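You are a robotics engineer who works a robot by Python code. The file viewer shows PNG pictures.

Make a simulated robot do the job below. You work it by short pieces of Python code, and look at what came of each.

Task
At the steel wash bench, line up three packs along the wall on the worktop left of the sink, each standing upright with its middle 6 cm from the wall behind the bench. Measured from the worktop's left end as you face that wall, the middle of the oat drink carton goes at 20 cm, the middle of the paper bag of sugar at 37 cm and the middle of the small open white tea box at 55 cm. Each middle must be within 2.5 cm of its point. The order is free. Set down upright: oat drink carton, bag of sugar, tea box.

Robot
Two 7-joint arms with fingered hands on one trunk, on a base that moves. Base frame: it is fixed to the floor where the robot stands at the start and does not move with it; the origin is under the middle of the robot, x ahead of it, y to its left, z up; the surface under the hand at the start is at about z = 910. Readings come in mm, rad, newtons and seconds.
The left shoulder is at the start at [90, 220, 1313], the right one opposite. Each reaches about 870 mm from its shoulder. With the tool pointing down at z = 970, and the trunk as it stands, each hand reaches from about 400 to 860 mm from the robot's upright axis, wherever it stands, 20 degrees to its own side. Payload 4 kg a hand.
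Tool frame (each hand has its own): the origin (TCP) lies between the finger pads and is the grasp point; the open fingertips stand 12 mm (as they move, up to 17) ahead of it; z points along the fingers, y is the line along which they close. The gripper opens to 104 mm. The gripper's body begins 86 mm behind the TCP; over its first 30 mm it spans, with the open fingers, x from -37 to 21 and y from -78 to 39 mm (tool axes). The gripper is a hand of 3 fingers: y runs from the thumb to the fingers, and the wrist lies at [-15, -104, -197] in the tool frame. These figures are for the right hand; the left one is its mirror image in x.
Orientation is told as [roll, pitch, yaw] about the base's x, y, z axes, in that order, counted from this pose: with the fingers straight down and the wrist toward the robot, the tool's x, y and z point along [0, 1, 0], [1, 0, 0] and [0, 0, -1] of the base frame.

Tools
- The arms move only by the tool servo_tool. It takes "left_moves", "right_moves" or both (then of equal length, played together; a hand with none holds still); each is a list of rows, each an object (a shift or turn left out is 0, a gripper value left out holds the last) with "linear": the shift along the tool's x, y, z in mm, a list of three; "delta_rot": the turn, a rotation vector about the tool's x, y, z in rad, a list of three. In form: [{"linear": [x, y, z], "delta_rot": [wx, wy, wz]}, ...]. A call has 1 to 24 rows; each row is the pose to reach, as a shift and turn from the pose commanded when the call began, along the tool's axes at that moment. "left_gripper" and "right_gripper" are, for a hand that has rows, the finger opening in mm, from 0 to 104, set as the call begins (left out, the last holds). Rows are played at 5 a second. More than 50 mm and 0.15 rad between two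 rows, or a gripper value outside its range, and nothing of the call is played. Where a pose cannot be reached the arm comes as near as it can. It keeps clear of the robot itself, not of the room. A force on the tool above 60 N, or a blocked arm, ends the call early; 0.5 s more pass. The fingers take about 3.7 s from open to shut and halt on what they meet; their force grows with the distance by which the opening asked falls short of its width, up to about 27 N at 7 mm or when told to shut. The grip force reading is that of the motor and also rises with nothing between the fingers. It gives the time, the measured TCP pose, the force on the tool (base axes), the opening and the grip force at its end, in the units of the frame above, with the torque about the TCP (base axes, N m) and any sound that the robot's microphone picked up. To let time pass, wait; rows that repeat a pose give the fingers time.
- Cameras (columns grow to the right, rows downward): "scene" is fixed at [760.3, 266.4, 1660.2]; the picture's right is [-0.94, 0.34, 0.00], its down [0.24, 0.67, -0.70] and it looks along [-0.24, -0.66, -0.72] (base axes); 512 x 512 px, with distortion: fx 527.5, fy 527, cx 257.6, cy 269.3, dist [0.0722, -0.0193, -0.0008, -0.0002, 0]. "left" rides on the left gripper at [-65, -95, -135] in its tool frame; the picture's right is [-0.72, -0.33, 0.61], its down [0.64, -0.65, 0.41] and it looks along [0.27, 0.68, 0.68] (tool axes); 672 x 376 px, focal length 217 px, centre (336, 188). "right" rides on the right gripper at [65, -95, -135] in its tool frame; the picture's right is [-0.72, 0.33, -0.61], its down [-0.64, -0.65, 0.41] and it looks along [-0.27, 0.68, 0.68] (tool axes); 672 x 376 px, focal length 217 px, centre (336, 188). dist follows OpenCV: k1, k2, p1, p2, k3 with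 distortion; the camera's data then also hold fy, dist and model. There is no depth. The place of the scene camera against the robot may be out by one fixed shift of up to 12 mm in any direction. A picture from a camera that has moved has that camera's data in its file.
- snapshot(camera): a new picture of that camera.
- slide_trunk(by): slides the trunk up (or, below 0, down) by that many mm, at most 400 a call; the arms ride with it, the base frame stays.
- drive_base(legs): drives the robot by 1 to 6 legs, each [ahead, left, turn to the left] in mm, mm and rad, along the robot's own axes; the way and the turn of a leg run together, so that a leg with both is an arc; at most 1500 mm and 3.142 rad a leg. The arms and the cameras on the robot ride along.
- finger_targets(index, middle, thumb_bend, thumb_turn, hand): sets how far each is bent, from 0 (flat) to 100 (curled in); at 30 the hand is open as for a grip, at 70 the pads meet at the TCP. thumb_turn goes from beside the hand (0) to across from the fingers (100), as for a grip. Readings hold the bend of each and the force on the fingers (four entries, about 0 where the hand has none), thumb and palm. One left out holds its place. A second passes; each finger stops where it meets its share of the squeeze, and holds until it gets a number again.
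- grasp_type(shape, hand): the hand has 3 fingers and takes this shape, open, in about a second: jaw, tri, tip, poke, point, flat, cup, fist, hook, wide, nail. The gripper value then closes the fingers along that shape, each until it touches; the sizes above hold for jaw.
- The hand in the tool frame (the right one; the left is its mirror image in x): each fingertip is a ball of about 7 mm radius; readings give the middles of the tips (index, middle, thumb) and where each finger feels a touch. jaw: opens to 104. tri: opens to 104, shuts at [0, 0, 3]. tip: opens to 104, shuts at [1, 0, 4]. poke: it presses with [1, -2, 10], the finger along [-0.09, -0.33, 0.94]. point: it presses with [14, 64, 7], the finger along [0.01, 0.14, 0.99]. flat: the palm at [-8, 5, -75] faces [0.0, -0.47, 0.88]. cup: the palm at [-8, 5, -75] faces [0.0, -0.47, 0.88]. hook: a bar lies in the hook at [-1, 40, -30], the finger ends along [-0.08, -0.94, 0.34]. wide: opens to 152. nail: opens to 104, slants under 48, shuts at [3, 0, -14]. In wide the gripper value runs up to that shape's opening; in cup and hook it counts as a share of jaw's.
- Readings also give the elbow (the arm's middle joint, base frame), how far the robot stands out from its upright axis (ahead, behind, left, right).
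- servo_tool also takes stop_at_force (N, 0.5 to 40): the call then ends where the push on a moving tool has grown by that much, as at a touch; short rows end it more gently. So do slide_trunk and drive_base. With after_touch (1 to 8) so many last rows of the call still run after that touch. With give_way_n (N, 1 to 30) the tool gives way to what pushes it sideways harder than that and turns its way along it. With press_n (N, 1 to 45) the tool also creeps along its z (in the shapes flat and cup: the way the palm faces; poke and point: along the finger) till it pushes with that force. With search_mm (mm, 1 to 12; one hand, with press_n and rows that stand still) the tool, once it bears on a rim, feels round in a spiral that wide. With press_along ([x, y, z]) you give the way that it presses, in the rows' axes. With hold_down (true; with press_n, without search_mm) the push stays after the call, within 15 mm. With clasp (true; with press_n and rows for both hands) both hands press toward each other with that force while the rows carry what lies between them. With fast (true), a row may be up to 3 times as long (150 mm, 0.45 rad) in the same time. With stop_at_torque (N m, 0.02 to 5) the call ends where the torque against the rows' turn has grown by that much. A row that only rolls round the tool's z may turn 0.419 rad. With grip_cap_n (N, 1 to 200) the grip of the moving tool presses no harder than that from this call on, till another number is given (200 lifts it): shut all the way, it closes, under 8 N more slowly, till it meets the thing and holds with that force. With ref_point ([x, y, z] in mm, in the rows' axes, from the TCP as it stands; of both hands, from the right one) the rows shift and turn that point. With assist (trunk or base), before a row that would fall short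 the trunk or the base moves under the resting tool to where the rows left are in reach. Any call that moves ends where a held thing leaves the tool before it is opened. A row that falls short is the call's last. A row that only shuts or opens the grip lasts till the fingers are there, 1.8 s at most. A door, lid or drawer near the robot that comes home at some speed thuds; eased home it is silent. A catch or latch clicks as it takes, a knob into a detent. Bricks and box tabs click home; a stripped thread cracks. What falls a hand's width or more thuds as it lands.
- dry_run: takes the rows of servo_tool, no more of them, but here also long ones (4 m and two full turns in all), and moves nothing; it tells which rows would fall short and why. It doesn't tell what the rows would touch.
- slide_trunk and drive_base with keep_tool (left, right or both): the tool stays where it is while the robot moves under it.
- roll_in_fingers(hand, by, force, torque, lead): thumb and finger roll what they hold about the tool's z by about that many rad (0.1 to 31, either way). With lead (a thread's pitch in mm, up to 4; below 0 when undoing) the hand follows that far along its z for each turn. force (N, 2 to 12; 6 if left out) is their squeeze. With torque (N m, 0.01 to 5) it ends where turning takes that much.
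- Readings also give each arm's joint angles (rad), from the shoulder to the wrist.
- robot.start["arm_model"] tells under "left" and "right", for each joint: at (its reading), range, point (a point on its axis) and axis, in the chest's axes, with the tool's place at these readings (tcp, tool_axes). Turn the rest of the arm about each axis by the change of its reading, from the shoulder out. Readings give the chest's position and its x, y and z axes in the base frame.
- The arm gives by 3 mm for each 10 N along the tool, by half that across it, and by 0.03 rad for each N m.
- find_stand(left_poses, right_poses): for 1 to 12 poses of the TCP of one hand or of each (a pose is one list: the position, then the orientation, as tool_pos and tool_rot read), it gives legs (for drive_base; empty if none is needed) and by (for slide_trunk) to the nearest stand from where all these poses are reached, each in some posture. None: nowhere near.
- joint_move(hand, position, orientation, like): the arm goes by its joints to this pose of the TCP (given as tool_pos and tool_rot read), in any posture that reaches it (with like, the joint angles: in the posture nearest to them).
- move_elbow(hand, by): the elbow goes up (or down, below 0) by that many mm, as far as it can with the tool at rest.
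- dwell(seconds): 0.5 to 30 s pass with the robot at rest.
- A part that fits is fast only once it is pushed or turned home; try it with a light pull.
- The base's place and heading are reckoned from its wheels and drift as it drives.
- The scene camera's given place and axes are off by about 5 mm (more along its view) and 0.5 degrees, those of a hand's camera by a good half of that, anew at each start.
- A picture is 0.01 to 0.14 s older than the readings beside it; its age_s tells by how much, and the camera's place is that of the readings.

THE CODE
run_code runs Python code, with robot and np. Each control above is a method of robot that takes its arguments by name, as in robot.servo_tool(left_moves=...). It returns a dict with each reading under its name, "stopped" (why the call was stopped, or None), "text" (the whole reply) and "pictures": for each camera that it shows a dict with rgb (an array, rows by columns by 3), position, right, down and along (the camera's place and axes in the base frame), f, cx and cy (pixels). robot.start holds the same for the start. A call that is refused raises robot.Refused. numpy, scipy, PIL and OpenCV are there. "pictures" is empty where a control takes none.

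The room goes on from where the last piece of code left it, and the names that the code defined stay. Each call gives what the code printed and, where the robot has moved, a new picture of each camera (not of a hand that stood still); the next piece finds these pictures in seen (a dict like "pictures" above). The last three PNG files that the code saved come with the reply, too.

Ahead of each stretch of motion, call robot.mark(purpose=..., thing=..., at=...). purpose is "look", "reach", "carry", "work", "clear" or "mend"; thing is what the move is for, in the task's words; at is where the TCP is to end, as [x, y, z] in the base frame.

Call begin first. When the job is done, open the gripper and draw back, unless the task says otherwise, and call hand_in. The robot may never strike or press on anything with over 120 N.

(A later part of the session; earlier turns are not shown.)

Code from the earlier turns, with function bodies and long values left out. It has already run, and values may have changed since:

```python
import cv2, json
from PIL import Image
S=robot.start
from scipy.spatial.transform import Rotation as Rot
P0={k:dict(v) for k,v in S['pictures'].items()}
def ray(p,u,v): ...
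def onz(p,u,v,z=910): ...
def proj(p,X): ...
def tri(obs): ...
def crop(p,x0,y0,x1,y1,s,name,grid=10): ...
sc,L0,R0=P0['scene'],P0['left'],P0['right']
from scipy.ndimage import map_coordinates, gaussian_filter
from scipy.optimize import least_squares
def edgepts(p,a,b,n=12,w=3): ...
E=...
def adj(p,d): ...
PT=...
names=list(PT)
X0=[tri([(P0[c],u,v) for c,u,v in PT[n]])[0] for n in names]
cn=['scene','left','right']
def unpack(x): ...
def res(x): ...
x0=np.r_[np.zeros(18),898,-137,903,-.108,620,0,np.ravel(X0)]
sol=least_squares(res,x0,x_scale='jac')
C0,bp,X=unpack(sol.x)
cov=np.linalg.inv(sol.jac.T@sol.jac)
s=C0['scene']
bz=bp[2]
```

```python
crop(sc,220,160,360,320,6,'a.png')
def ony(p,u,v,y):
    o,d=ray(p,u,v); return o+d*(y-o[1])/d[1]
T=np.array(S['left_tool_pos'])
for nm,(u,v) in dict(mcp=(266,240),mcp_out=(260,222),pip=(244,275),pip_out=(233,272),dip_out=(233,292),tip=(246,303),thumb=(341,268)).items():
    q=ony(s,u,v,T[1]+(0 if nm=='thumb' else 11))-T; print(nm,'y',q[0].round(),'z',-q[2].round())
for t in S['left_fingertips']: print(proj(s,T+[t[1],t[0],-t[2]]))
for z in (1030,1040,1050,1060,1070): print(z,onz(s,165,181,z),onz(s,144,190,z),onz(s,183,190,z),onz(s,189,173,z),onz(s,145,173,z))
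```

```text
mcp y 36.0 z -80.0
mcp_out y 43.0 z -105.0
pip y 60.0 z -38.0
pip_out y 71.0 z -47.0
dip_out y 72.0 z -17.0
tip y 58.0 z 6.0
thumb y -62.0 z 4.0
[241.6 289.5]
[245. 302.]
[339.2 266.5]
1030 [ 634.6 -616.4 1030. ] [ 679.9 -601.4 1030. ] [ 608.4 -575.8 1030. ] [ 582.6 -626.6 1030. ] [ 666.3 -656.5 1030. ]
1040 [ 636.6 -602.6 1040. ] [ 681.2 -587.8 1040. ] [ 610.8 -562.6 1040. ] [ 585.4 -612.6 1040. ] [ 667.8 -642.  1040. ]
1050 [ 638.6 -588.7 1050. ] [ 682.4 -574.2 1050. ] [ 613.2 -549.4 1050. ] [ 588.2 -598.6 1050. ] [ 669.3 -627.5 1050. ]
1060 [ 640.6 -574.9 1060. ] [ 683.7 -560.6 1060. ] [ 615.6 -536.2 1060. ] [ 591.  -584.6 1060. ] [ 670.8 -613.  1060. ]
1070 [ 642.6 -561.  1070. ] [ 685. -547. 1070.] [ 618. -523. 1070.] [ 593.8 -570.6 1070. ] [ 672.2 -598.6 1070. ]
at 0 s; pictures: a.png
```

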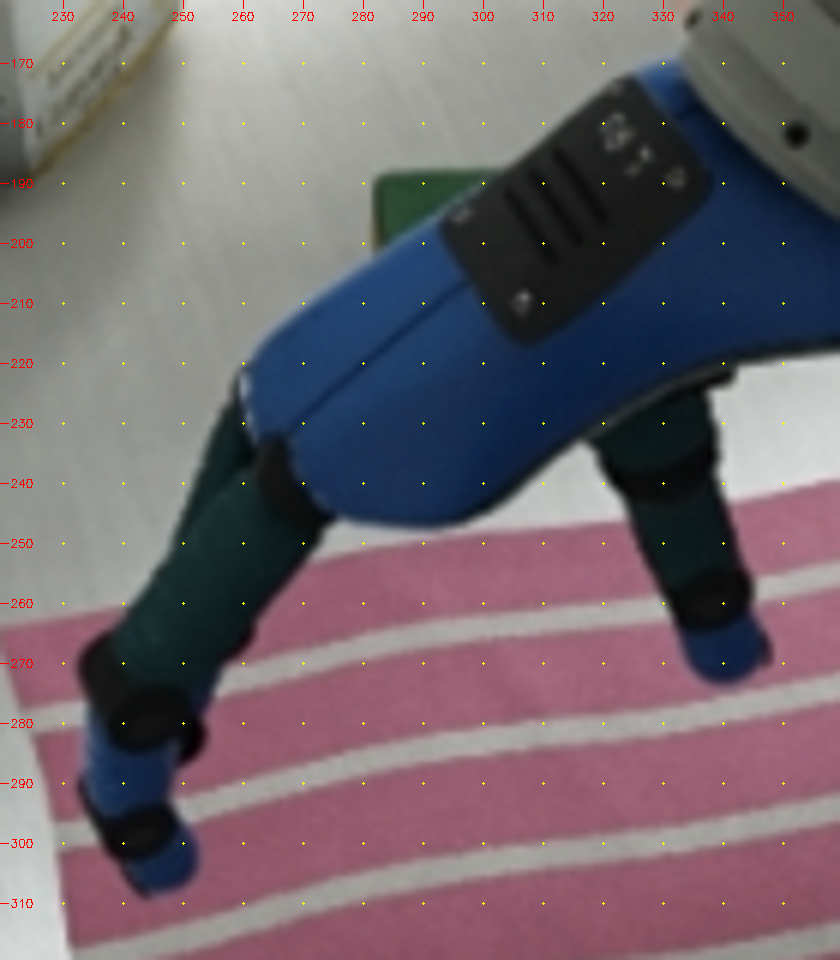

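```python
Rref=np.array([[0,1,0],[1,0,0],[0,0,-1]],float).T
def rpy2R(r): return Rot.from_euler('xyz',r).as_matrix()@Rref
def R2rpy(R): return Rot.from_matrix(R@Rref.T).as_euler('xyz')
AM=S['arm_model']
def fk(h,q,full=False):
    m=AM[h];R=np.eye(3);t=np.zeros(3);pts=[]
    for i in range(7):
        p=np.array(m['point'][i]);a=np.array(m['axis'][i]);a=a/np.linalg.norm(a)
        pts.append(R@p+t)
        Ri=Rot.from_rotvec(a*(q[i]-m['at'][i])).as_matrix()
        t=t+R@(p-Ri@p);R=R@Ri
    T=R@np.array(m['tcp'])+t;Rt=R@np.array(m['tool_axes']).T
    return (T,Rt,np.array(pts)) if full else (T,Rt)
def ik(h,P,R,q0,chest,head=0):
    Rc=Rot.from_euler('z',head).as_matrix()
    P=Rc.T@(np.array(P)-chest);R=Rc.T@R
    lo,hi=np.array(AM[h]['range']).T
    def f(q):
        T,Rt=fk(h,q);return np.r_[(T-P),300*Rot.from_matrix(Rt@R.T).as_rotvec(),2*(q-q0)]
    r=least_squares(f,np.clip(q0,lo+.06,hi-.06),bounds=(lo+.05,hi-.05))
    return r.x,np.linalg.norm(r.fun[:6])
th=bp[3];B=np.array(bp[:3]);nW=np.array([np.cos(th),np.sin(th),0]);rW=np.array([np.sin(th),-np.cos(th),0]);up=np.array([0,0,1.])
def bench(a,d,h=0): return B+a*rW-d*nW+h*up   # d from the worktop's back edge
def tob(X): X=np.array(X)-B; return np.array([X@rW,-X@nW,X[2]])
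def Rg(yaw,lean=0,tilt=0):
    # yaw: heading of tool y; lean about tool y; tilt about tool x
    return rpy2R([0,0,np.radians(yaw)])@Rot.from_euler('y',lean,degrees=True).as_matrix()@Rot.from_euler('x',-tilt,degrees=True).as_matrix()
print(Rg(-90,45).round(2),Rg(0,0,15).round(2))
ch=np.array(S['chest position']);qR=np.array(S['right_joint angles']);qL=np.array(S['left_joint angles'])
for nm,uv in dict(rim=(84,164),rim2=(281,139),knob=(104,144),tap=(98,110),sponge=(282,189),tw2=(219.5,264.5)).items(): print(nm,tob(onz(s,*uv,bz)))
print('base front',onz(s,395,500,100),onz(C0['right'],103,292,60),onz(C0['right'],75,272,120))
poses={'carG':([697,-282.5,1050],Rg(-66.5,55)),'carP':(bench(200,55,141),Rg(-96.4,55)),
'sugG':([640,-586.5,990],Rg(-122,55)),'sugP':(bench(370,55,81),Rg(-96.4,55)),
'teaG':([463,-766,960],Rg(-46.5,0,15)),'teaP':(bench(550,55,51),Rg(-6.4,0,15)),
'teaG2':([463,-766,960],Rg(-46.5,-25,15)),'teaP2':(bench(550,55,51),Rg(-6.4,-25,15))}
np.set_printoptions(precision=2)
for sh,dz in [(0,0),(0,-100),(200,0),(200,-100)]:
    print('shift',sh,dz)
    c=ch+sh*rW+dz*up
    for k,(P,R) in poses.items():
        q,e=ik('right',P,R,qR,c);pts=fk('right',q,True)[2]+c
        print(' ',k,round(e,1),q,'elbow',pts[3].round(),'wrist',pts[5].round())
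```

```text
[[ 0.7  0.   0.7]
 [ 0.  -1.   0. ]
 [ 0.7  0.  -0.7]] [[ 0.   1.   0.3]
 [ 1.   0.   0. ]
 [ 0.   0.3 -1. ]]
rim [789.5  24.2   0. ]
rim2 [787.6 525.1   0. ]
knob [869.1  75.4   0. ]
tap [1046.5   67.5   -0. ]
sponge [580.2 470.    0. ]
tw2 [369.1 280.3   0. ]
base front [ 181.1 -168.6  100. ] [ 250.5 -239.2   60. ] [ 263.6 -133.3  120. ]
shift 0 0
  carG 0.1 [ 0.38 -0.08  0.28  1.78 -0.3  -1.03  1.29] elbow [ 216. -198. 1010.] wrist [ 499. -255. 1151.]
  carP 0.1 [ 0.84  0.26 -0.15  0.97 -0.58 -1.23  2.32] elbow [ 343. -263. 1117.] wrist [ 658. -206. 1151.]
  sugG 0.1 [ 0.42  0.49  0.09  1.28 -0.58 -1.35  2.4 ] elbow [ 234. -367. 1057.] wrist [ 551. -408. 1091.]
  sugP 0.2 [ 0.75  0.41  0.09  0.79 -0.58 -0.85  2.23] elbow [ 323. -321. 1112.] wrist [ 639. -375. 1091.]
  teaG 0.0 [-0.    0.82  0.55  1.27  0.47 -0.86  0.28] elbow [  94. -471. 1092.] wrist [ 347. -666. 1124.]
  teaP 74.4 [ 0.98  0.74  1.05  0.19  0.3  -0.62 -1.05] elbow [ 326. -418. 1219.] wrist [ 566. -613. 1132.]
  teaG2 0.1 [ 0.04  0.9   0.29  1.31  0.09 -0.99  0.43] elbow [ 108. -480. 1106.] wrist [ 399. -618. 1115.]
  teaP2 47.7 [ 0.98  0.69  0.73  0.19  0.24 -0.38 -1.03] elbow [ 339. -398. 1213.] wrist [ 591. -574. 1120.]
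shift 0 -100
  carG 0.1 [ 0.51  0.16  0.14  1.89 -0.19 -1.35  1.45] elbow [ 260. -265.  937.] wrist [ 499. -255. 1151.]
  carP 0.1 [ 0.93  0.31 -0.11  1.11 -0.51 -1.39  2.16] elbow [ 361. -270. 1046.] wrist [ 658. -206. 1151.]
  sugG 0.1 [ 0.49  0.57  0.12  1.45 -0.49 -1.53  2.23] elbow [ 250. -386.  981.] wrist [ 551. -408. 1091.]
  sugP 0.1 [ 0.78  0.44  0.14  1.03 -0.45 -1.06  2.  ] elbow [ 328. -330. 1023.] wrist [ 639. -375. 1091.]
  teaG 0.0 [-0.05  1.01  0.56  1.4   0.58 -1.04  0.37] elbow [  83. -504. 1039.] wrist [ 347. -666. 1124.]
  teaP 56.1 [ 1.1   0.83  0.9   0.19  0.29 -0.74 -0.9 ] elbow [ 333. -425. 1165.] wrist [ 578. -628. 1121.]
  teaG2 0.0 [ 0.01  1.09  0.31  1.45  0.28 -1.16  0.42] elbow [ 100. -513. 1059.] wrist [ 399. -618. 1115.]
  teaP2 26.8 [ 1.1   0.79  0.33  0.19  0.43 -0.52 -0.86] elbow [ 348. -404. 1161.] wrist [ 608. -586. 1113.]
shift 200 0
  carG 0.1 [ 0.51 -0.08 -0.23  1.57 -0.63 -1.2   1.89] elbow [ 227. -376. 1031.] wrist [ 499. -255. 1151.]
  carP 5.1 [ 1.32 -0.04 -0.58  0.2  -0.37 -1.22  2.77] elbow [ 360. -316. 1230.] wrist [ 653. -209. 1152.]
  sugG 0.1 [ 0.53  0.3  -0.23  1.35 -0.69 -1.71  2.57] elbow [ 244. -494. 1049.] wrist [ 551. -408. 1091.]
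  sugP 0.2 [ 0.87  0.21 -0.25  0.76 -0.62 -1.15  2.52] elbow [ 326. -441. 1121.] wrist [ 639. -375. 1091.]
  teaG 0.0 [-0.1   0.6   0.33  1.88  0.07 -1.2   0.71] elbow [  42. -613. 1038.] wrist [ 348. -666. 1124.]
  teaP 0.5 [ 0.97  0.56  0.22  0.35  0.64 -0.59 -0.49] elbow [ 334. -551. 1191.] wrist [ 623. -674. 1123.]
  teaG2 0.1 [ 0.01  0.81 -0.    1.82 -0.11 -1.47  0.74] elbow [  82. -655. 1077.] wrist [ 399. -618. 1115.]
  teaP2 0.2 [ 0.86  0.5  -0.01  0.63  0.07 -0.62 -0.08] elbow [ 319. -537. 1149.] wrist [ 631. -605. 1114.]
shift 200 -100
  carG 0.1 [ 0.68 -0.01 -0.24  1.67 -0.51 -1.45  1.81] elbow [ 273. -387.  964.] wrist [ 499. -255. 1151.]
  carP 0.3 [ 1.3   0.04 -0.39  0.57 -0.47 -1.45  2.52] elbow [ 369. -346. 1131.] wrist [ 658. -206. 1151.]
  sugG 0.1 [ 0.62  0.36 -0.2   1.52 -0.65 -1.88  2.38] elbow [ 269. -508.  973.] wrist [ 551. -408. 1091.]
  sugP 0.1 [ 0.9   0.24 -0.17  1.01 -0.56 -1.33  2.29] elbow [ 332. -451. 1032.] wrist [ 639. -375. 1091.]
  teaG 0.0 [-0.07  0.85  0.36  2.01  0.28 -1.42  0.79] elbow [  54. -671.  993.] wrist [ 347. -666. 1124.]
  teaP 0.1 [ 0.92  0.63  0.14  0.72  0.56 -0.88 -0.23] elbow [ 321. -572. 1087.] wrist [ 624. -675. 1123.]
  teaG2 0.0 [ 0.08  1.    0.05  1.95  0.1  -1.66  0.72] elbow [  98. -694. 1031.] wrist [ 399. -618. 1115.]
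  teaP2 0.1 [ 0.87  0.6  -0.05  0.88  0.17 -0.89 -0.1 ] elbow [ 317. -561. 1066.] wrist [ 632. -605. 1114.]
at 0 s; pictures: none, as the robot has not moved
```

```python
from scipy.spatial.transform import Slerp
from scipy.interpolate import CubicSpline, PchipInterpolator
last=S
cmd={h:(np.array(S[h+'_tool_pos'],float),rpy2R(S[h+'_tool_rot'])) for h in('left','right')}
def meas(h,r=None):
    r=r or last; return np.array(r[h+'_tool_pos'],float),rpy2R(r[h+'_tool_rot'])
def path(h,wps,n=None,vmax=42,wmax=.13,ease=.7):
    P=[cmd[h][0]]+[np.array(w[0],float) for w in wps];Rs=[cmd[h][1]]+[w[1] for w in wps]
    rv=[Rot.from_matrix(R@Rs[0].T).as_rotvec() for R in Rs]
    d=[max(np.linalg.norm(P[i+1]-P[i])/vmax,Rot.from_matrix(Rs[i+1]@Rs[i].T).magnitude()/wmax,1e-3) for i in range(len(P)-1)]
    t=np.r_[0,np.cumsum(d)];fp=PchipInterpolator(t,np.array(P));fr=PchipInterpolator(t,np.array(rv))
    N=n or max(2,int(np.ceil(t[-1])))
    while True:
        u=np.linspace(0,1,N+1);u=(1-ease)*u+ease*(3*u**2-2*u**3)
        Q=fp(u*t[-1]);RR=[Rot.from_rotvec(v).as_matrix()@Rs[0] for v in fr(u*t[-1])]
        if max(np.linalg.norm(np.diff(Q,axis=0),axis=1))<=vmax*1.1 and max(Rot.from_matrix(RR[i+1]@RR[i].T).magnitude() for i in range(N))<=wmax*1.1: break
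        N+=1
    return list(zip(Q[1:],RR[1:]))
def rows(h,ps):
    P,R=cmd[h]
    return [dict(linear=(R.T@(p-P)).tolist(),delta_rot=Rot.from_matrix(R.T@r).as_rotvec().tolist()) for p,r in ps]
def show(r,h='right'):
    print('stopped:',r['stopped'],'t',r['t'])
    for k in('tool_pos','tool_rot','wrist_force','moment','finger_gap','finger_force','finger forces','fingertips','joint angles','elbow'): print(' ',k,r.get(h+'_'+k))
def go(ps,h='right',**kw):
    global last
    r=robot.servo_tool(**{h+'_moves':rows(h,ps)},**kw);last=r
    cmd[h]=meas(h) if r['stopped'] else ps[-1]
    return r
Ccar=np.array([697,-282.7,1065.]);Rcar=Rg(-66.5,50)
pre=Ccar-105*Rcar[:,2]
pr=path('right',[(pre,Rcar)])
pl=path('left',[([470,130,1245],Rg(0))],n=len(pr)-4);pl+= [pl[-1]]*(len(pr)-len(pl))
print(len(pr),len(pl),pre)
print(robot.dry_run(left_moves=rows('left',pl),right_moves=rows('right',pr))['text'])
Rs_=Rg(-122,60);Rp=Rg(-96.4,50);Rsp=Rg(-96.4,60)
seq=[(pre,Rcar),(Ccar-9*Rcar[:,2],Rcar),(bench(200,55,175)-9*Rp[:,2],Rp),(bench(200,55,156)-100*Rp[:,2],Rp),(np.array([640,-586.5,990])-100*Rs_[:,2],Rs_),(np.array([640,-586.5,990])-9*Rs_[:,2],Rs_),(bench(370,55,81)-9*Rsp[:,2],Rsp)]
print(robot.dry_run(left_moves=rows('left',[pl[-1]]*len(seq)),right_moves=rows('right',seq))['text'])
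```

```text
14 14 [ 623.24 -314.77 1132.49]
every row is in reach
left fingertips at the last pose, as now bent (base frame): [[527.0, 126.0, 1243.0], [528.0, 143.0, 1242.0], [410.0, 132.0, 1244.0]]
right fingertips at the last pose, as now bent (base frame): [[652.0, -363.0, 1137.0], [643.0, -368.0, 1123.0], [601.0, -258.0, 1133.0]]
every row is in reach
left fingertips at the last pose, as now bent (base frame): [[527.0, 126.0, 1243.0], [528.0, 143.0, 1242.0], [410.0, 132.0, 1244.0]]
right fingertips at the last pose, as now bent (base frame): [[788.0, -553.0, 1000.0], [781.0, -553.0, 985.0], [797.0, -436.0, 996.0]]
at 0 s; pictures: scene
```

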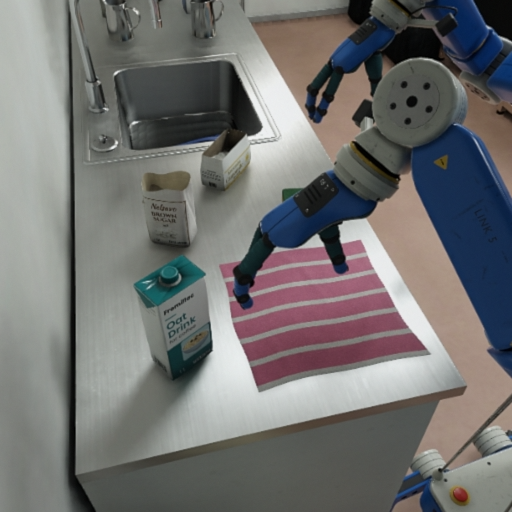

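```python
robot.mark(purpose='reach',thing='oat drink carton',at=(Ccar-9*Rcar[:,2]).tolist())
r=robot.servo_tool(left_moves=rows('left',pl),right_moves=rows('right',pr),right_gripper=92);last=r
cmd['left']=pl[-1];cmd['right']=pr[-1]
print(r['text'])
```

```text
t: 4.1
left_tool_pos: [469.6, 130.6, 1243.6]
left_tool_rot: [-0.001, 0.0, 0.002]
left_wrist_force: [-0.3, 0.0, 0.2]
left_moment: [0.0, 0.02, 0.0]
left_finger_gap: 103.8
left_finger_force: 0.0
left_shape: jaw
left_bend: [30.0, 30.0, 30.0, 97.0]
left_finger forces: [0.0, 0.0, 0.0, 0.0, 0.0, 0.2]
left_fingertips: [[-6.3, 57.4, 2.6], [11.1, 59.5, 4.1], [-0.9, -59.6, 1.9]]
left_joint angles: [1.33, 1.169, -0.754, 2.323, 1.283, -1.735, 1.354]
left_elbow: [313.0, 449.8, 1349.5]
right_tool_pos: [622.7, -313.7, 1133.7]
right_tool_rot: [0.875, -0.006, -1.153]
right_wrist_force: [-0.5, 0.0, -0.1]
right_moment: [0.03, 0.0, 0.02]
right_finger_gap: 90.6
right_finger_force: 0.0
right_shape: jaw
right_bend: [35.0, 34.0, 36.0, 98.0]
right_finger forces: [0.0, 0.1, 0.0, 0.0, 0.0, 0.0]
right_fingertips: [[6.6, 53.6, 3.8], [-11.1, 53.3, 4.3], [0.7, -54.0, 3.1]]
right_joint angles: [0.335, 0.756, -0.131, 2.133, 0.154, -1.485, 1.902]
right_elbow: [201.2, -436.9, 1087.3]
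left joints allow a turn about the tool's z of: [4.014, -2.443]
right joints allow a turn about the tool's z of: [1.222, -6.283]
trunk travel left (down, up): [-712.0, 228.0]
robot x, y, heading: [-1.4, 3.1, -0.002]
stands out: [663.0, 306.0, 522.0, 513.0]
chest position: [1.3, -1.2, 1296.2]
chest axes: [[1.0, 0.0, -0.0022], [0.0, 1.0, 0.0004], [0.0022, -0.0004, 1.0]]
at 4 s; pictures: scene, right, left
```

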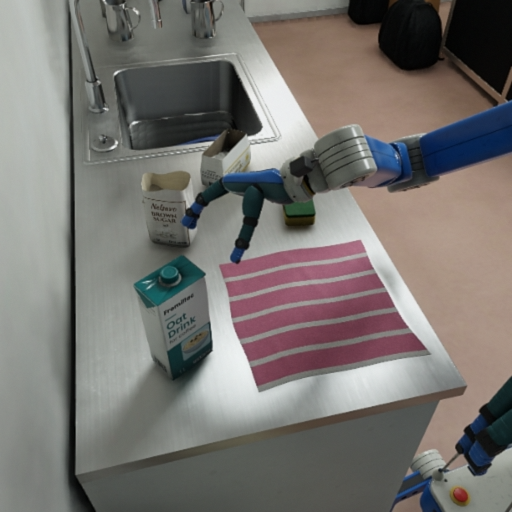

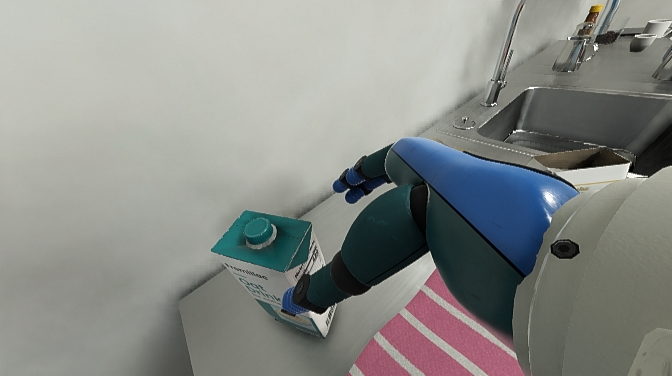

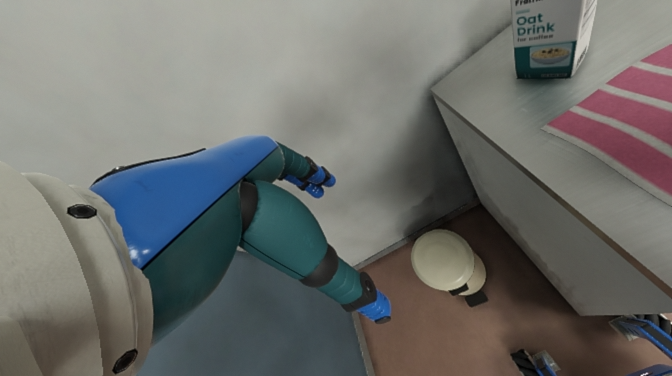

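```python
P1={k:dict(v) for k,v in seen.items()};r1=r
R1,L1=P1['right'],P1['left']
crop(R1,165,190,345,345,5,'a.png')
crop(L1,400,60,560,250,5,'b.png')
crop(P1['scene'],170,190,270,275,9,'c.png')
for n,x in zip(names,X): print(n,proj(R1,x),proj(L1,x))
print('B',proj(R1,B),proj(L1,B))
Pm,Rm=meas('right')
for t in r['right_fingertips']: print(proj(s,Pm+Rm@t))
```

```text
tFL [213.   251.67] [507.    -7.59]
tFR [286.82 272.77] [585.4  -28.87]
tBR [313.69 223.11] [607.93 -65.23]
tBL [247.55 211.  ] [524.62 -36.41]
cap [259.33 227.93] [553.59 -45.27]
bFL [276.85 319.35] [514.62  80.24]
bFR [326.31 338.04] [568.12  79.01]
bBR [339.61 298.54] [583.69  53.94]
tw1 [290.23 455.69] [540.   128.59]
tw2 [438.86 268.1 ] [762.02 -11.96]
tw3 [806.83 520.79] [1649.05   54.66]
teaTR [630.45 162.94] [ 3804.18 -1502.41]
teaTB [602.11 148.29] [ 3093.18 -1280.37]
B [178.92 302.16] [428.39  90.36]
[184.7  220.58]
[191.2  224.31]
[234.31 256.69]
at 4 s; pictures: a.png, b.png, c.png
```

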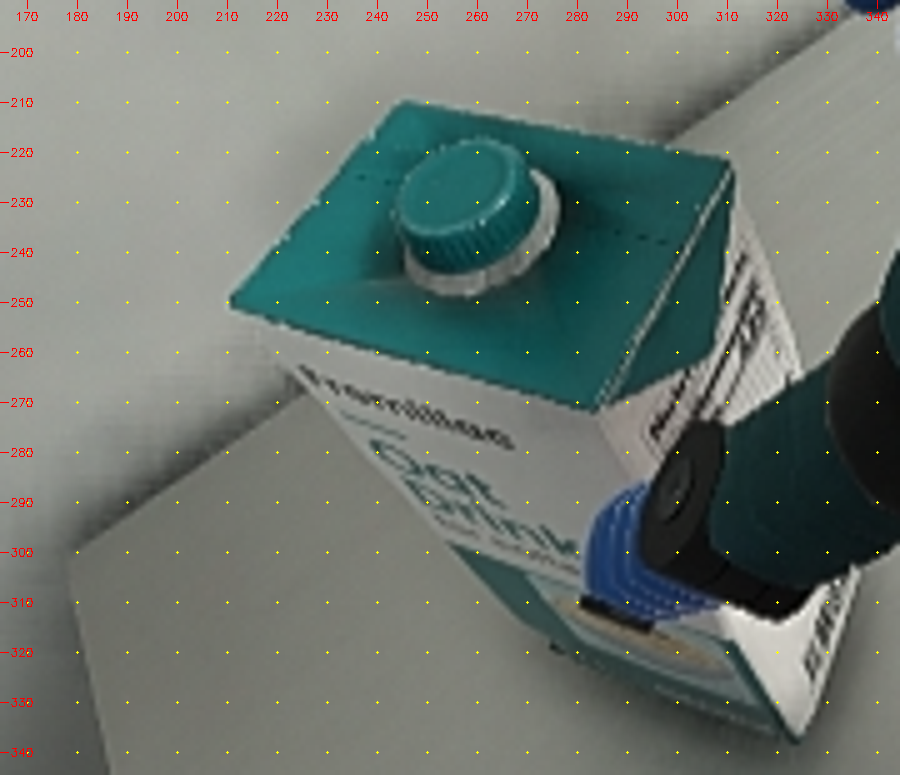

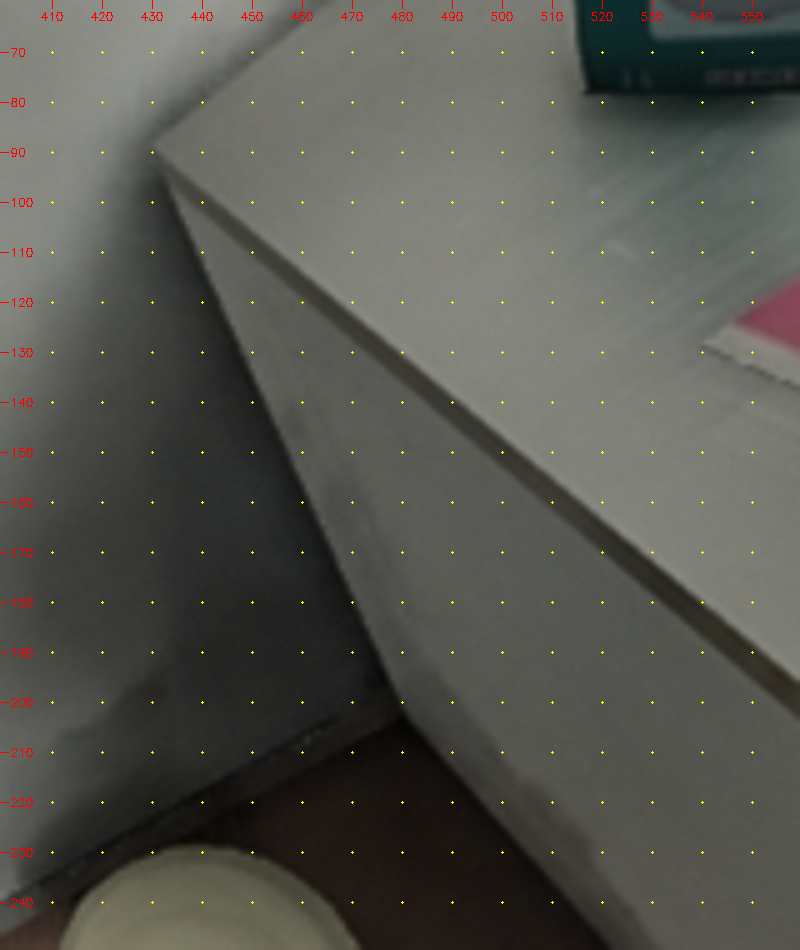

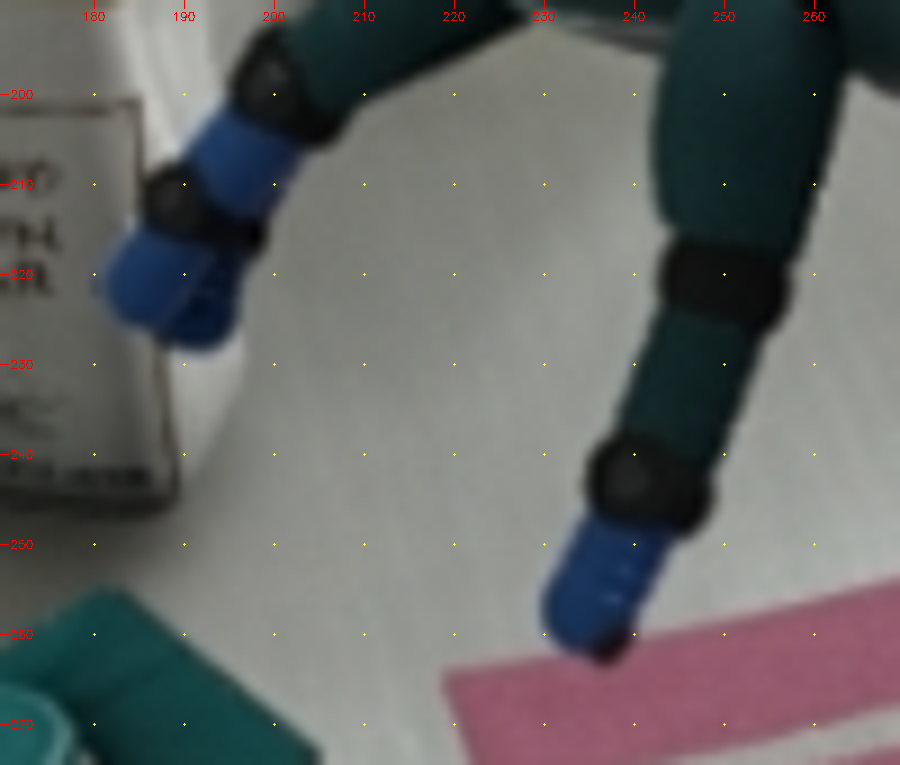

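```python
Ccar=np.array([697,-281.8,1064.])
G=Ccar-6*Rcar[:,2]
robot.mark(purpose='reach',thing='oat drink carton',at=G.tolist())
r=go(path('right',[(G,Rcar)],vmax=22),right_gripper=84);show(r)
if not r['stopped']:
    r=go([(G,Rcar)],right_gripper=40,grip_cap_n=22);print(r['text'])
```

```text
stopped: None t 5.9
  tool_pos [692.7, -281.5, 1070.4]
  tool_rot [0.875, -0.006, -1.153]
  wrist_force [0.5, -1.6, -0.6]
  moment [0.01, 0.0, -0.01]
  finger_gap 85.9
  finger_force 0.1
  finger forces [0.0, 0.1, 0.0, 0.1, 0.1, 0.0]
  fingertips [[6.5, 49.4, 3.9], [-10.4, 49.0, 4.2], [0.1, -49.7, 3.1]]
  joint angles [0.442, 0.63, -0.291, 1.834, 0.0, -1.306, 1.958]
  elbow [238.0, -392.9, 1078.1]
t: 7.4
left_tool_pos: [469.7, 130.6, 1244.1]
left_tool_rot: [-0.001, 0.0, 0.002]
left_wrist_force: [0.7, 0.5, -0.5]
left_mean force: [0.22, -0.1, -0.17]
left_moment: [-0.01, -0.04, 0.03]
left_finger_gap: 103.8
left_finger_force: 0.0
left_shape: jaw
left_bend: [30.0, 30.0, 30.0, 97.0]
left_finger forces: [0.0, 0.1, 0.0, 0.0, 0.0, 0.0]
left_fingertips: [[-6.3, 57.4, 2.6], [11.1, 59.5, 4.1], [-0.9, -59.6, 1.9]]
left_joint angles: [1.33, 1.169, -0.752, 2.323, 1.286, -1.737, 1.354]
left_elbow: [313.0, 449.8, 1349.5]
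right_tool_pos: [692.2, -281.9, 1069.1]
right_tool_rot: [0.873, -0.007, -1.154]
right_wrist_force: [1.0, -0.8, 0.1]
right_mean force: [0.65, -0.59, 0.21]
right_moment: [-0.07, 0.01, 0.03]
right_finger_gap: 51.6
right_finger_force: 21.9
right_shape: jaw
right_bend: [50.0, 50.0, 50.0, 100.0]
right_finger forces: [13.5, 9.0, 0.0, 0.1, 21.3, 0.1]
right_fingertips: [[5.7, 32.8, 4.4], [-11.4, 34.4, 3.5], [0.3, -35.6, 3.0]]
right_touch: [[6.9, 28.7, 4.1], [-11.3, 29.0, 3.5], [-0.2, -29.7, 2.8]]
right_joint angles: [0.442, 0.63, -0.291, 1.834, 0.0, -1.306, 1.958]
right_elbow: [235.1, -392.7, 1073.2]
right joints allow a turn about the tool's z of: [1.745, -6.283]
trunk travel left (down, up): [-712.0, 228.0]
robot x, y, heading: [-1.4, 3.1, -0.002]
stands out: [725.0, 306.0, 522.0, 473.0]
chest position: [4.4, -2.0, 1295.6]
chest axes: [[1.0, 0.0, -0.0027], [0.0, 1.0, 0.0005], [0.0027, -0.0005, 1.0]]
at 7 s; pictures: scene, right
```

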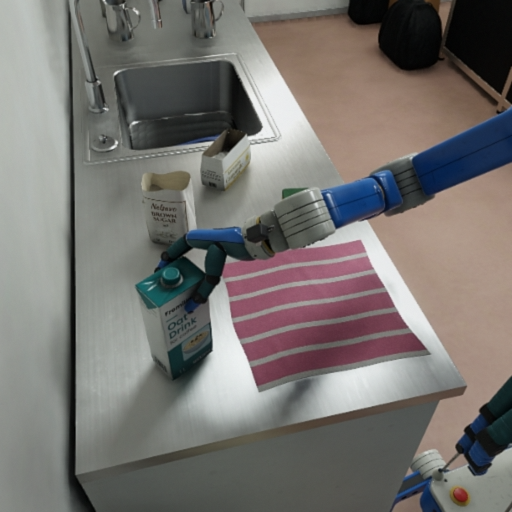

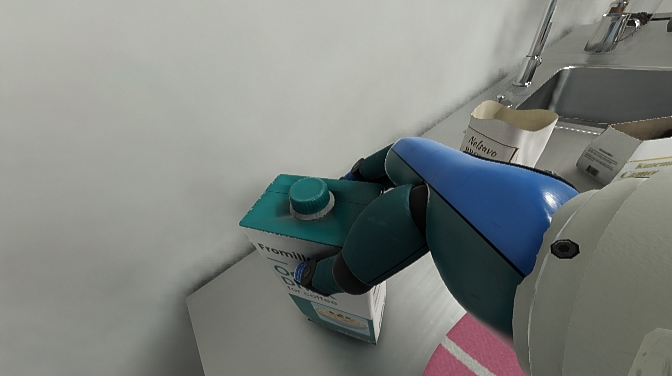

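```python
P2={k:dict(v) for k,v in seen.items()};r2=r
Rp=Rg(np.degrees(th)-90,50)
Tcar=bench(200,55,1064-bz)-6*Rp[:,2]
robot.mark(purpose='carry',thing='oat drink carton',at=Tcar.tolist())
Rmid=Rg(-84,50)
ps=path('right',[(G+28*up,Rcar),((G+Tcar)/2+40*up,Rmid),(Tcar+18*up-3*nW,Rp)],vmax=17,wmax=.08)
print(len(ps))
r=go(ps);show(r);print(r.get('right_touch'),Tcar)
```

```text
15
stopped: None t 11.5
  tool_pos [807.7, -325.8, 1088.6]
  tool_rot [0.875, -0.001, -1.685]
  wrist_force [1.4, 0.4, -8.1]
  moment [0.02, 0.02, 0.0]
  finger_gap 50.2
  finger_force 22.0
  finger forces [13.0, 8.0, 0.0, 0.1, 21.2, 0.0]
  fingertips [[5.1, 33.5, 3.6], [-12.0, 33.0, 4.0], [-0.1, -35.9, 2.5]]
  joint angles [0.901, 0.407, -0.339, 1.103, -0.314, -1.449, 2.276]
  elbow [351.2, -298.0, 1143.8]
[[4.9, 29.3, 4.2], [-12.4, 28.8, 3.2], [-0.3, -31.4, 3.3]] [ 810.89 -328.24 1067.86]
at 11 s; pictures: scene, right
```

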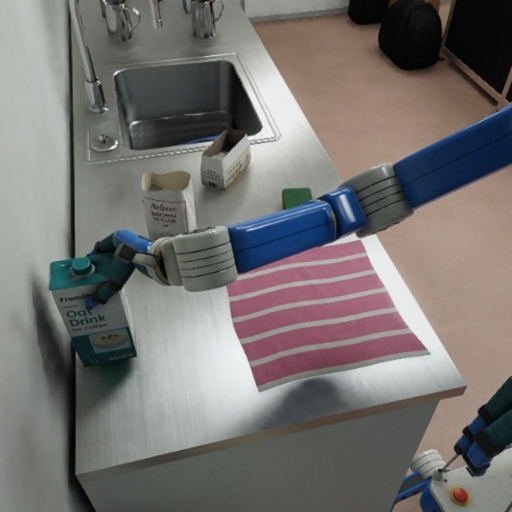

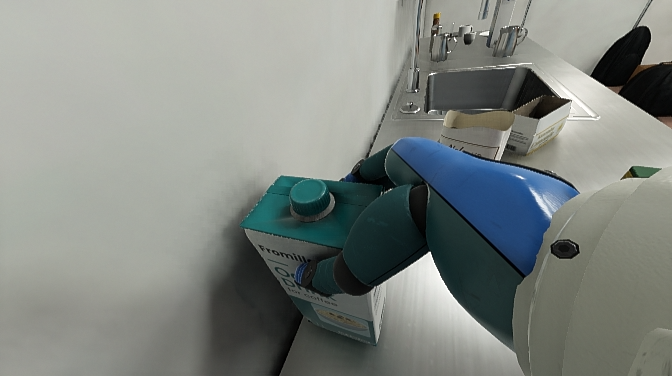

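```python
P3={k:dict(v) for k,v in seen.items()};r3=r
print(tob(onz(s,84,366,bz+18)),tob(onz(s,137,356,bz+18)),tob(onz(s,81,264,1115.5+18)))
ps=[(Tcar+dz*up-k*nW,Rp) for dz,k in[(13,2),(8,1),(4,0),(1,0),(-1,0),(-3,0),(-4.5,0)]]
r=go(ps,stop_at_force=6);show(r)
```

```text
[172.16  17.92  18.  ] [171.05 103.18  18.  ] [193.19  60.5  224.65]
stopped: stopped in row 7 (right hand): the force on the tool changed by as much as was asked; the commanded pose now lies on the row's line, as far along as the tool got t 13.8
  tool_pos [810.3, -326.6, 1071.2]
  tool_rot [0.875, -0.001, -1.684]
  wrist_force [-0.2, -0.5, -4.2]
  moment [-0.03, 0.04, -0.03]
  finger_gap 49.9
  finger_force 21.8
  finger forces [13.6, 8.3, 0.0, 0.0, 21.3, 0.0]
  fingertips [[6.6, 32.3, 3.9], [-11.0, 32.9, 3.7], [0.0, -35.5, 2.9]]
  joint angles [0.892, 0.391, -0.344, 1.058, -0.332, -1.408, 2.304]
  elbow [353.6, -293.5, 1139.9]
at 14 s; pictures: scene, right
```

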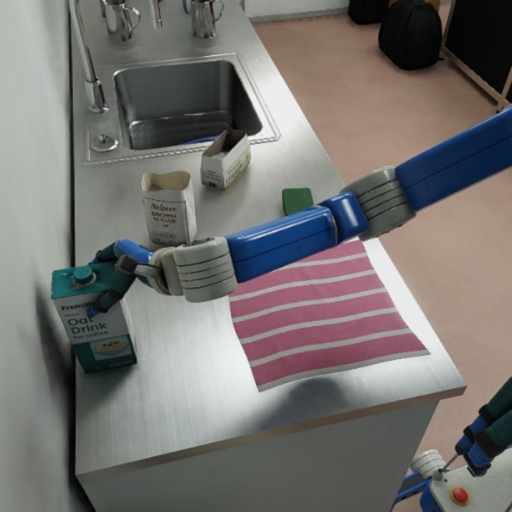

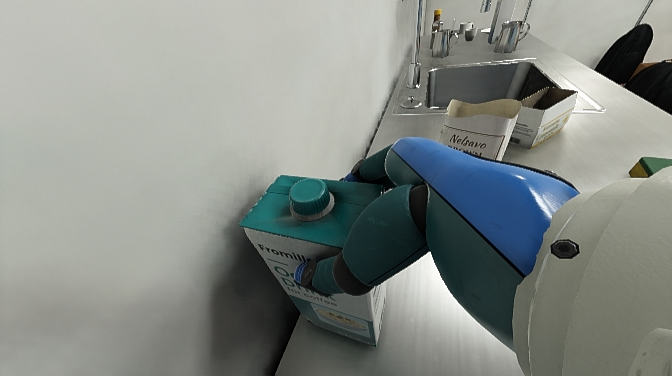

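```python
P4={k:dict(v) for k,v in seen.items()};r4=r
crop(P2['right'],450,90,672,200,5,'a.png')
crop(P4['right'],430,75,590,170,7,'b.png')
crop(P4['scene'],40,255,150,385,7,'c.png')
```

```text
at 14 s; pictures: a.png, b.png, c.png
```

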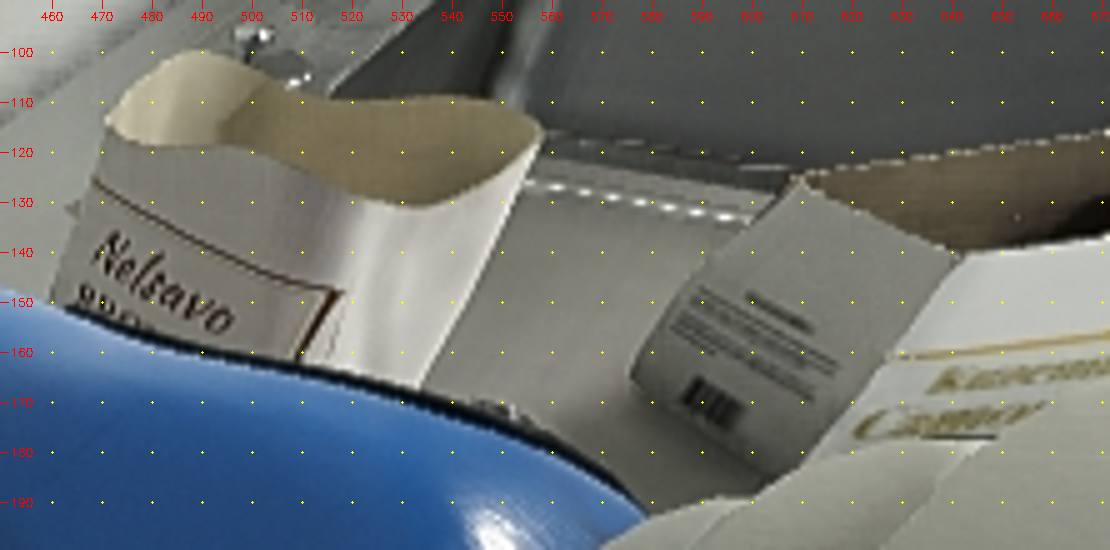

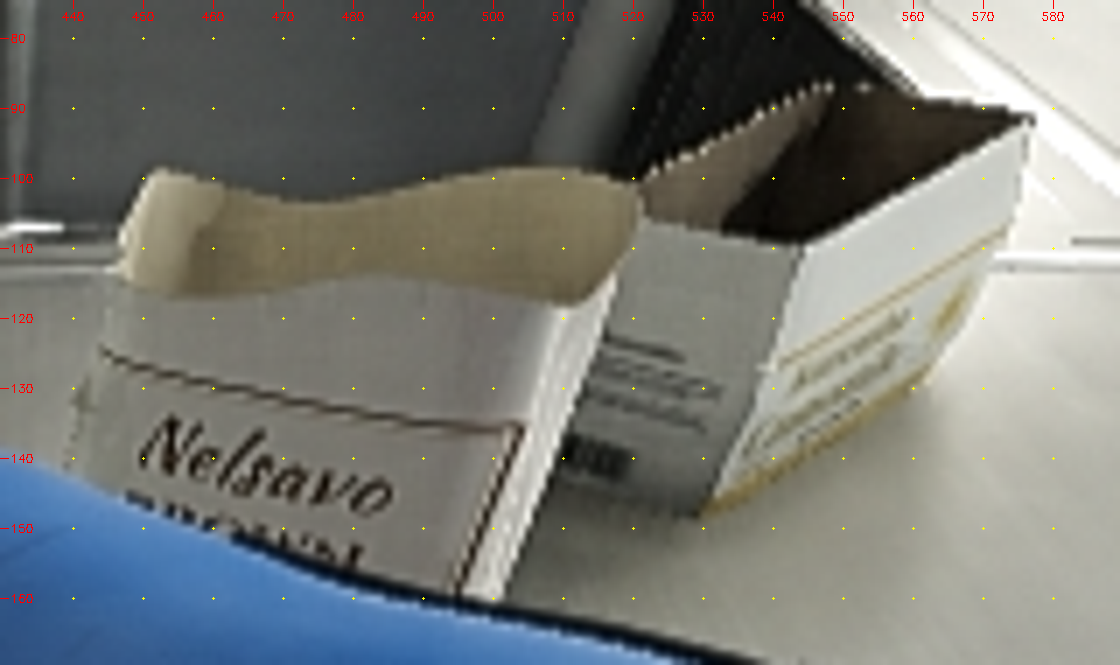

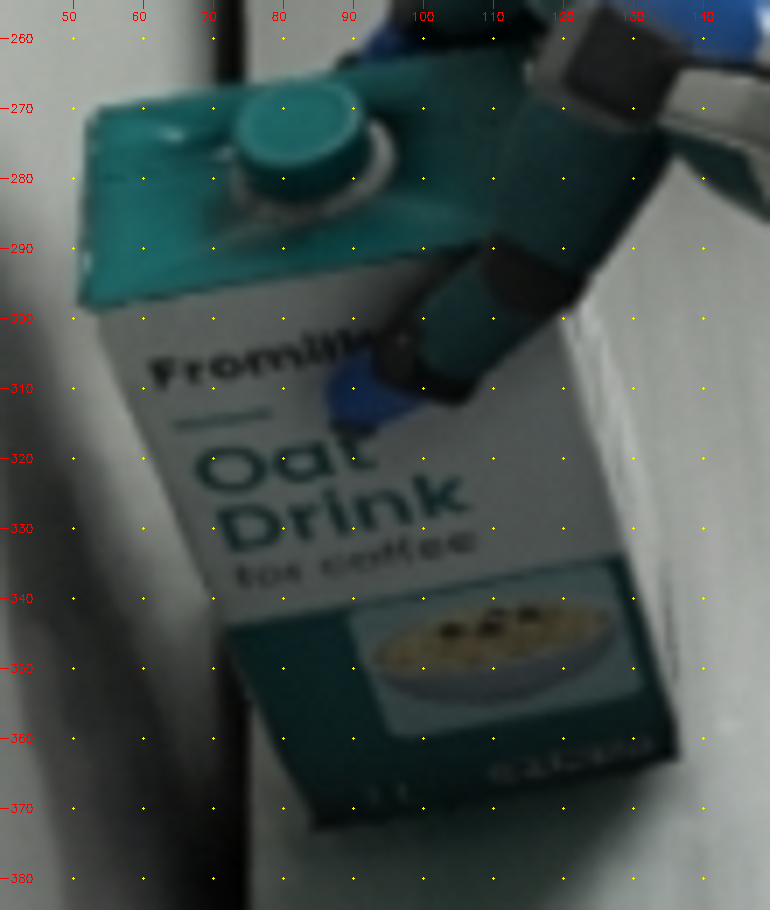

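```python
print('carton',tob(onz(s,84.5,373,bz)),tob(onz(s,136.7,363,bz)),tob(onz(s,82.3,272,1115.5)))
# hand camera mount correction (rotation in camera axes) from known carton corners
def hadj(p,w):
    q=dict(p);M=np.array([p['right'],p['down'],p['along']]).T@Rot.from_rotvec(w).as_matrix()
    q['right'],q['down'],q['along']=M.T;return q
Xd=dict(zip(names,X))
ob=[(R1,Xd['tFL'],(210,250)),(R1,Xd['tFR'],(284,272)),(R1,Xd['tBR'],(311.5,222)),(R1,Xd['tBL'],(245,209.5)),(R1,Xd['cap'],(257,227)),(R1,Xd['bFR'],(324,338)),(R1,B,(178,301))]
w=least_squares(lambda w:np.concatenate([proj(hadj(p,w),x)-uv for p,x,uv in ob]),np.zeros(3));print(np.degrees(w.x),w.fun);wR=w.x
for ww in (np.zeros(3),wR):
    a=hadj(P2['right'],ww);b=hadj(P4['right'],ww);c=C0['right']
    print('sugar frame R',tri([(s,185,200.5),(a,518,147.5),(b,504,135)]))
    print('sugar frame L',tri([(s,143,196.3),(a,468,125.5),(b,444,124.5)]))
    print('sugar top R',tri([(s,182,190),(a,534,131),(b,511,118)]))
    print('tea top near-back',tri([(s,202,154),(a,609.5,125)]))
    print('tea top near-front',tri([(s,222.5,159.5),(a,642,141),(b,544.5,109.5)]))
    print('tea top far-front',tri([(s,246,133.5),(c,393,322),(b,577.5,91.5)]))
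    print('tea top far-back',tri([(s,227,128),(c,404.5,312.5),(b,548,86)]))
    print('tea bot near-back',tri([(s,202,184.5),(a,575.5,166)]))
    print('tea bot near-front',tri([(s,224.5,190.5),(b,529.5,148.5)]))
    print('tea bot far-front',tri([(s,249.5,163),(b,561,129.5),(c,365,325.5)]))
```

```text
carton [171.28  14.71   0.  ] [170.2   99.78   0.  ] [195.57  58.16 206.65]
[-0.19  0.43 -0.3 ] [ 0.63  0.52  0.74 -0.17  0.37  0.28  0.57  0.38  0.34 -0.1  -0.07 -1.02 -1.89  0.04]
sugar frame R (array([ 614.3, -545.8, 1030.1]), [2.6, 1.7, 1.6])
sugar frame L (array([ 687.1, -582.5, 1031.7]), [1.9, 0.6, 1.8])
sugar top R (array([ 610.4, -555.8, 1049.6]), [5.0, 4.6, 0.9])
tea top near-back (array([ 527.9, -727.8, 1000.4]), [0.6, 0.6])
tea top near-front (array([ 489.5, -710.4,  990. ]), [3.1, 1.1, 2.1])
tea top far-front (array([ 402.1, -794.2,  988.5]), [0.9, 0.5, 0.5])
tea top far-back (array([ 437.9, -829.6,  989.8]), [0.4, 2.8, 3.1])
tea bot near-back (array([ 534.9, -724.3,  922. ]), [0.8, 0.8])
tea bot near-front (array([ 488.7, -704.2,  907.8]), [1.3, 1.3])
tea bot far-front (array([ 393.9, -796.9,  902.4]), [1.4, 0.8, 2.2])
sugar frame R (array([ 613. , -544.4, 1031.6]), [2.4, 2.4, 1.0])
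sugar frame L (array([ 685.5, -583.3, 1031.5]), [1.8, 1.4, 1.0])
sugar top R (array([ 609.4, -553.8, 1051.4]), [6.2, 5.7, 0.8])
tea top near-back (array([ 527.6, -721.9, 1004.9]), [2.2, 2.2])
tea top near-front (array([ 489.8, -703.9,  994.8]), [2.4, 1.7, 1.9])
tea top far-front (array([ 401.5, -791.1,  991.2]), [2.1, 0.8, 1.4])
tea top far-back (array([ 437.2, -826.6,  992.2]), [1.5, 3.0, 3.2])
tea bot near-back (array([ 533.9, -720.9,  925.7]), [2.9, 2.9])
tea bot near-front (array([ 492. , -691.4,  917.3]), [0.9, 0.9])
tea bot far-front (array([ 393.2, -793.3,  905.8]), [2.2, 1.7, 2.4])
at 14 s; pictures: none, as the robot has not moved
```

```python
Csug=np.array([640,-586.5,990.]);Rsug=Rg(-121,60)
Pn,Rn=cmd['right']
back=Pn-95*Rn[:,2]
robot.mark(purpose='clear',thing='oat drink carton',at=back.tolist())
r=go([(Pn,Rn)],right_gripper=88);show(r)
pre=Csug-112*Rsug[:,2]
robot.mark(purpose='reach',thing='paper bag of sugar',at=(Csug-4*Rsug[:,2]).tolist())
ps=path('right',[(back,Rp),([605,-430,1118],Rg(-112,56)),(pre,Rsug)],vmax=36)
print(len(ps))
r=go(ps,right_gripper=92);show(r)
```

```text
stopped: None t 15.8
  tool_pos [810.0, -326.4, 1068.1]
  tool_rot [0.876, -0.001, -1.685]
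  wrist_force [-0.7, -0.3, 0.0]
  moment [0.01, 0.0, -0.03]
  finger_gap 86.6
  finger_force 0.0
  finger forces [0.0, 0.0, 0.0, 0.0, 0.0, 0.0]
  fingertips [[6.0, 51.7, 3.7], [-10.8, 50.5, 4.1], [-0.4, -51.7, 3.5]]
  joint angles [0.894, 0.389, -0.342, 1.04, -0.333, -1.395, 2.309]
  elbow [352.7, -291.4, 1139.0]
16
stopped: None t 20.0
  tool_pos [557.9, -535.0, 1043.6]
  tool_rot [1.047, -0.002, -2.112]
  wrist_force [0.1, 0.0, 0.0]
  moment [-0.03, 0.03, -0.01]
  finger_gap 90.5
  finger_force 0.1
  finger forces [0.0, 0.0, 0.0, 0.0, 0.1, 0.1]
  fingertips [[6.2, 52.8, 3.7], [-11.2, 52.7, 3.8], [-0.4, -53.6, 3.3]]
  joint angles [0.164, 0.653, -0.058, 1.833, -0.468, -1.655, 2.489]
  elbow [154.3, -413.9, 1051.1]
at 20 s; pictures: scene, right
```

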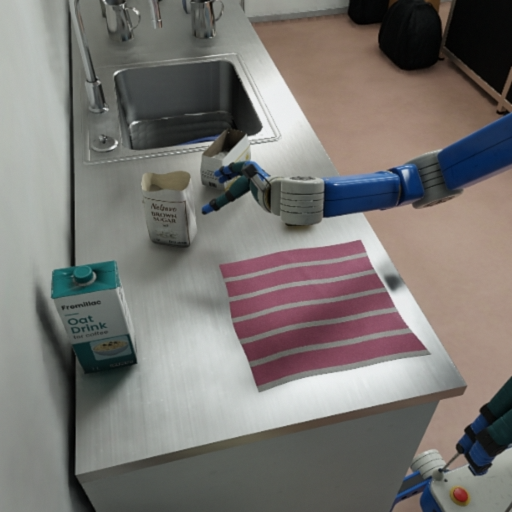

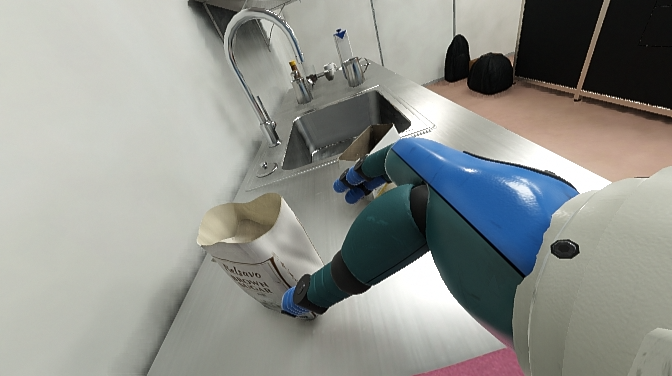

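```python
P5={k:dict(v) for k,v in seen.items()};r5=r
def overlay(p,boxes,x0,y0,x1,y1,sc_,name):
    a=np.array(Image.fromarray(p['rgb'][y0:y1,x0:x1]).resize(((x1-x0)*sc_,(y1-y0)*sc_),Image.BICUBIC))
    for c,yaw,L,W,zs in boxes:
        u=np.array([np.cos(np.radians(yaw)),np.sin(np.radians(yaw)),0]);v=np.array([-u[1],u[0],0])
        prev=None
        for z in zs:
            q=[tuple(((proj(p,np.array([c[0],c[1],z])+i*L/2*u+j*W/2*v)-[x0,y0]+.5)*sc_).astype(int).tolist()) for i,j in[(1,1),(1,-1),(-1,-1),(-1,1)]]
            for i in range(4):
                cv2.line(a,q[i],q[(i+1)%4],(255,0,0),1)
                if prev: cv2.line(a,q[i],prev[i],(0,200,0),1)
            prev=q
    Image.fromarray(a).save(name)
bx=[(Csug,-31,84,56,[bz,990,1052])]
overlay(hadj(P5['right'],wR),bx,180,175,345,335,6,'a.png')
s5=dict(s,rgb=P5['scene']['rgb'])
overlay(s5,bx,125,160,215,260,9,'b.png')
crop(P5['right'],150,0,420,200,4,'c.png',20)
```

```text
at 20 s; pictures: a.png, b.png, c.png
```

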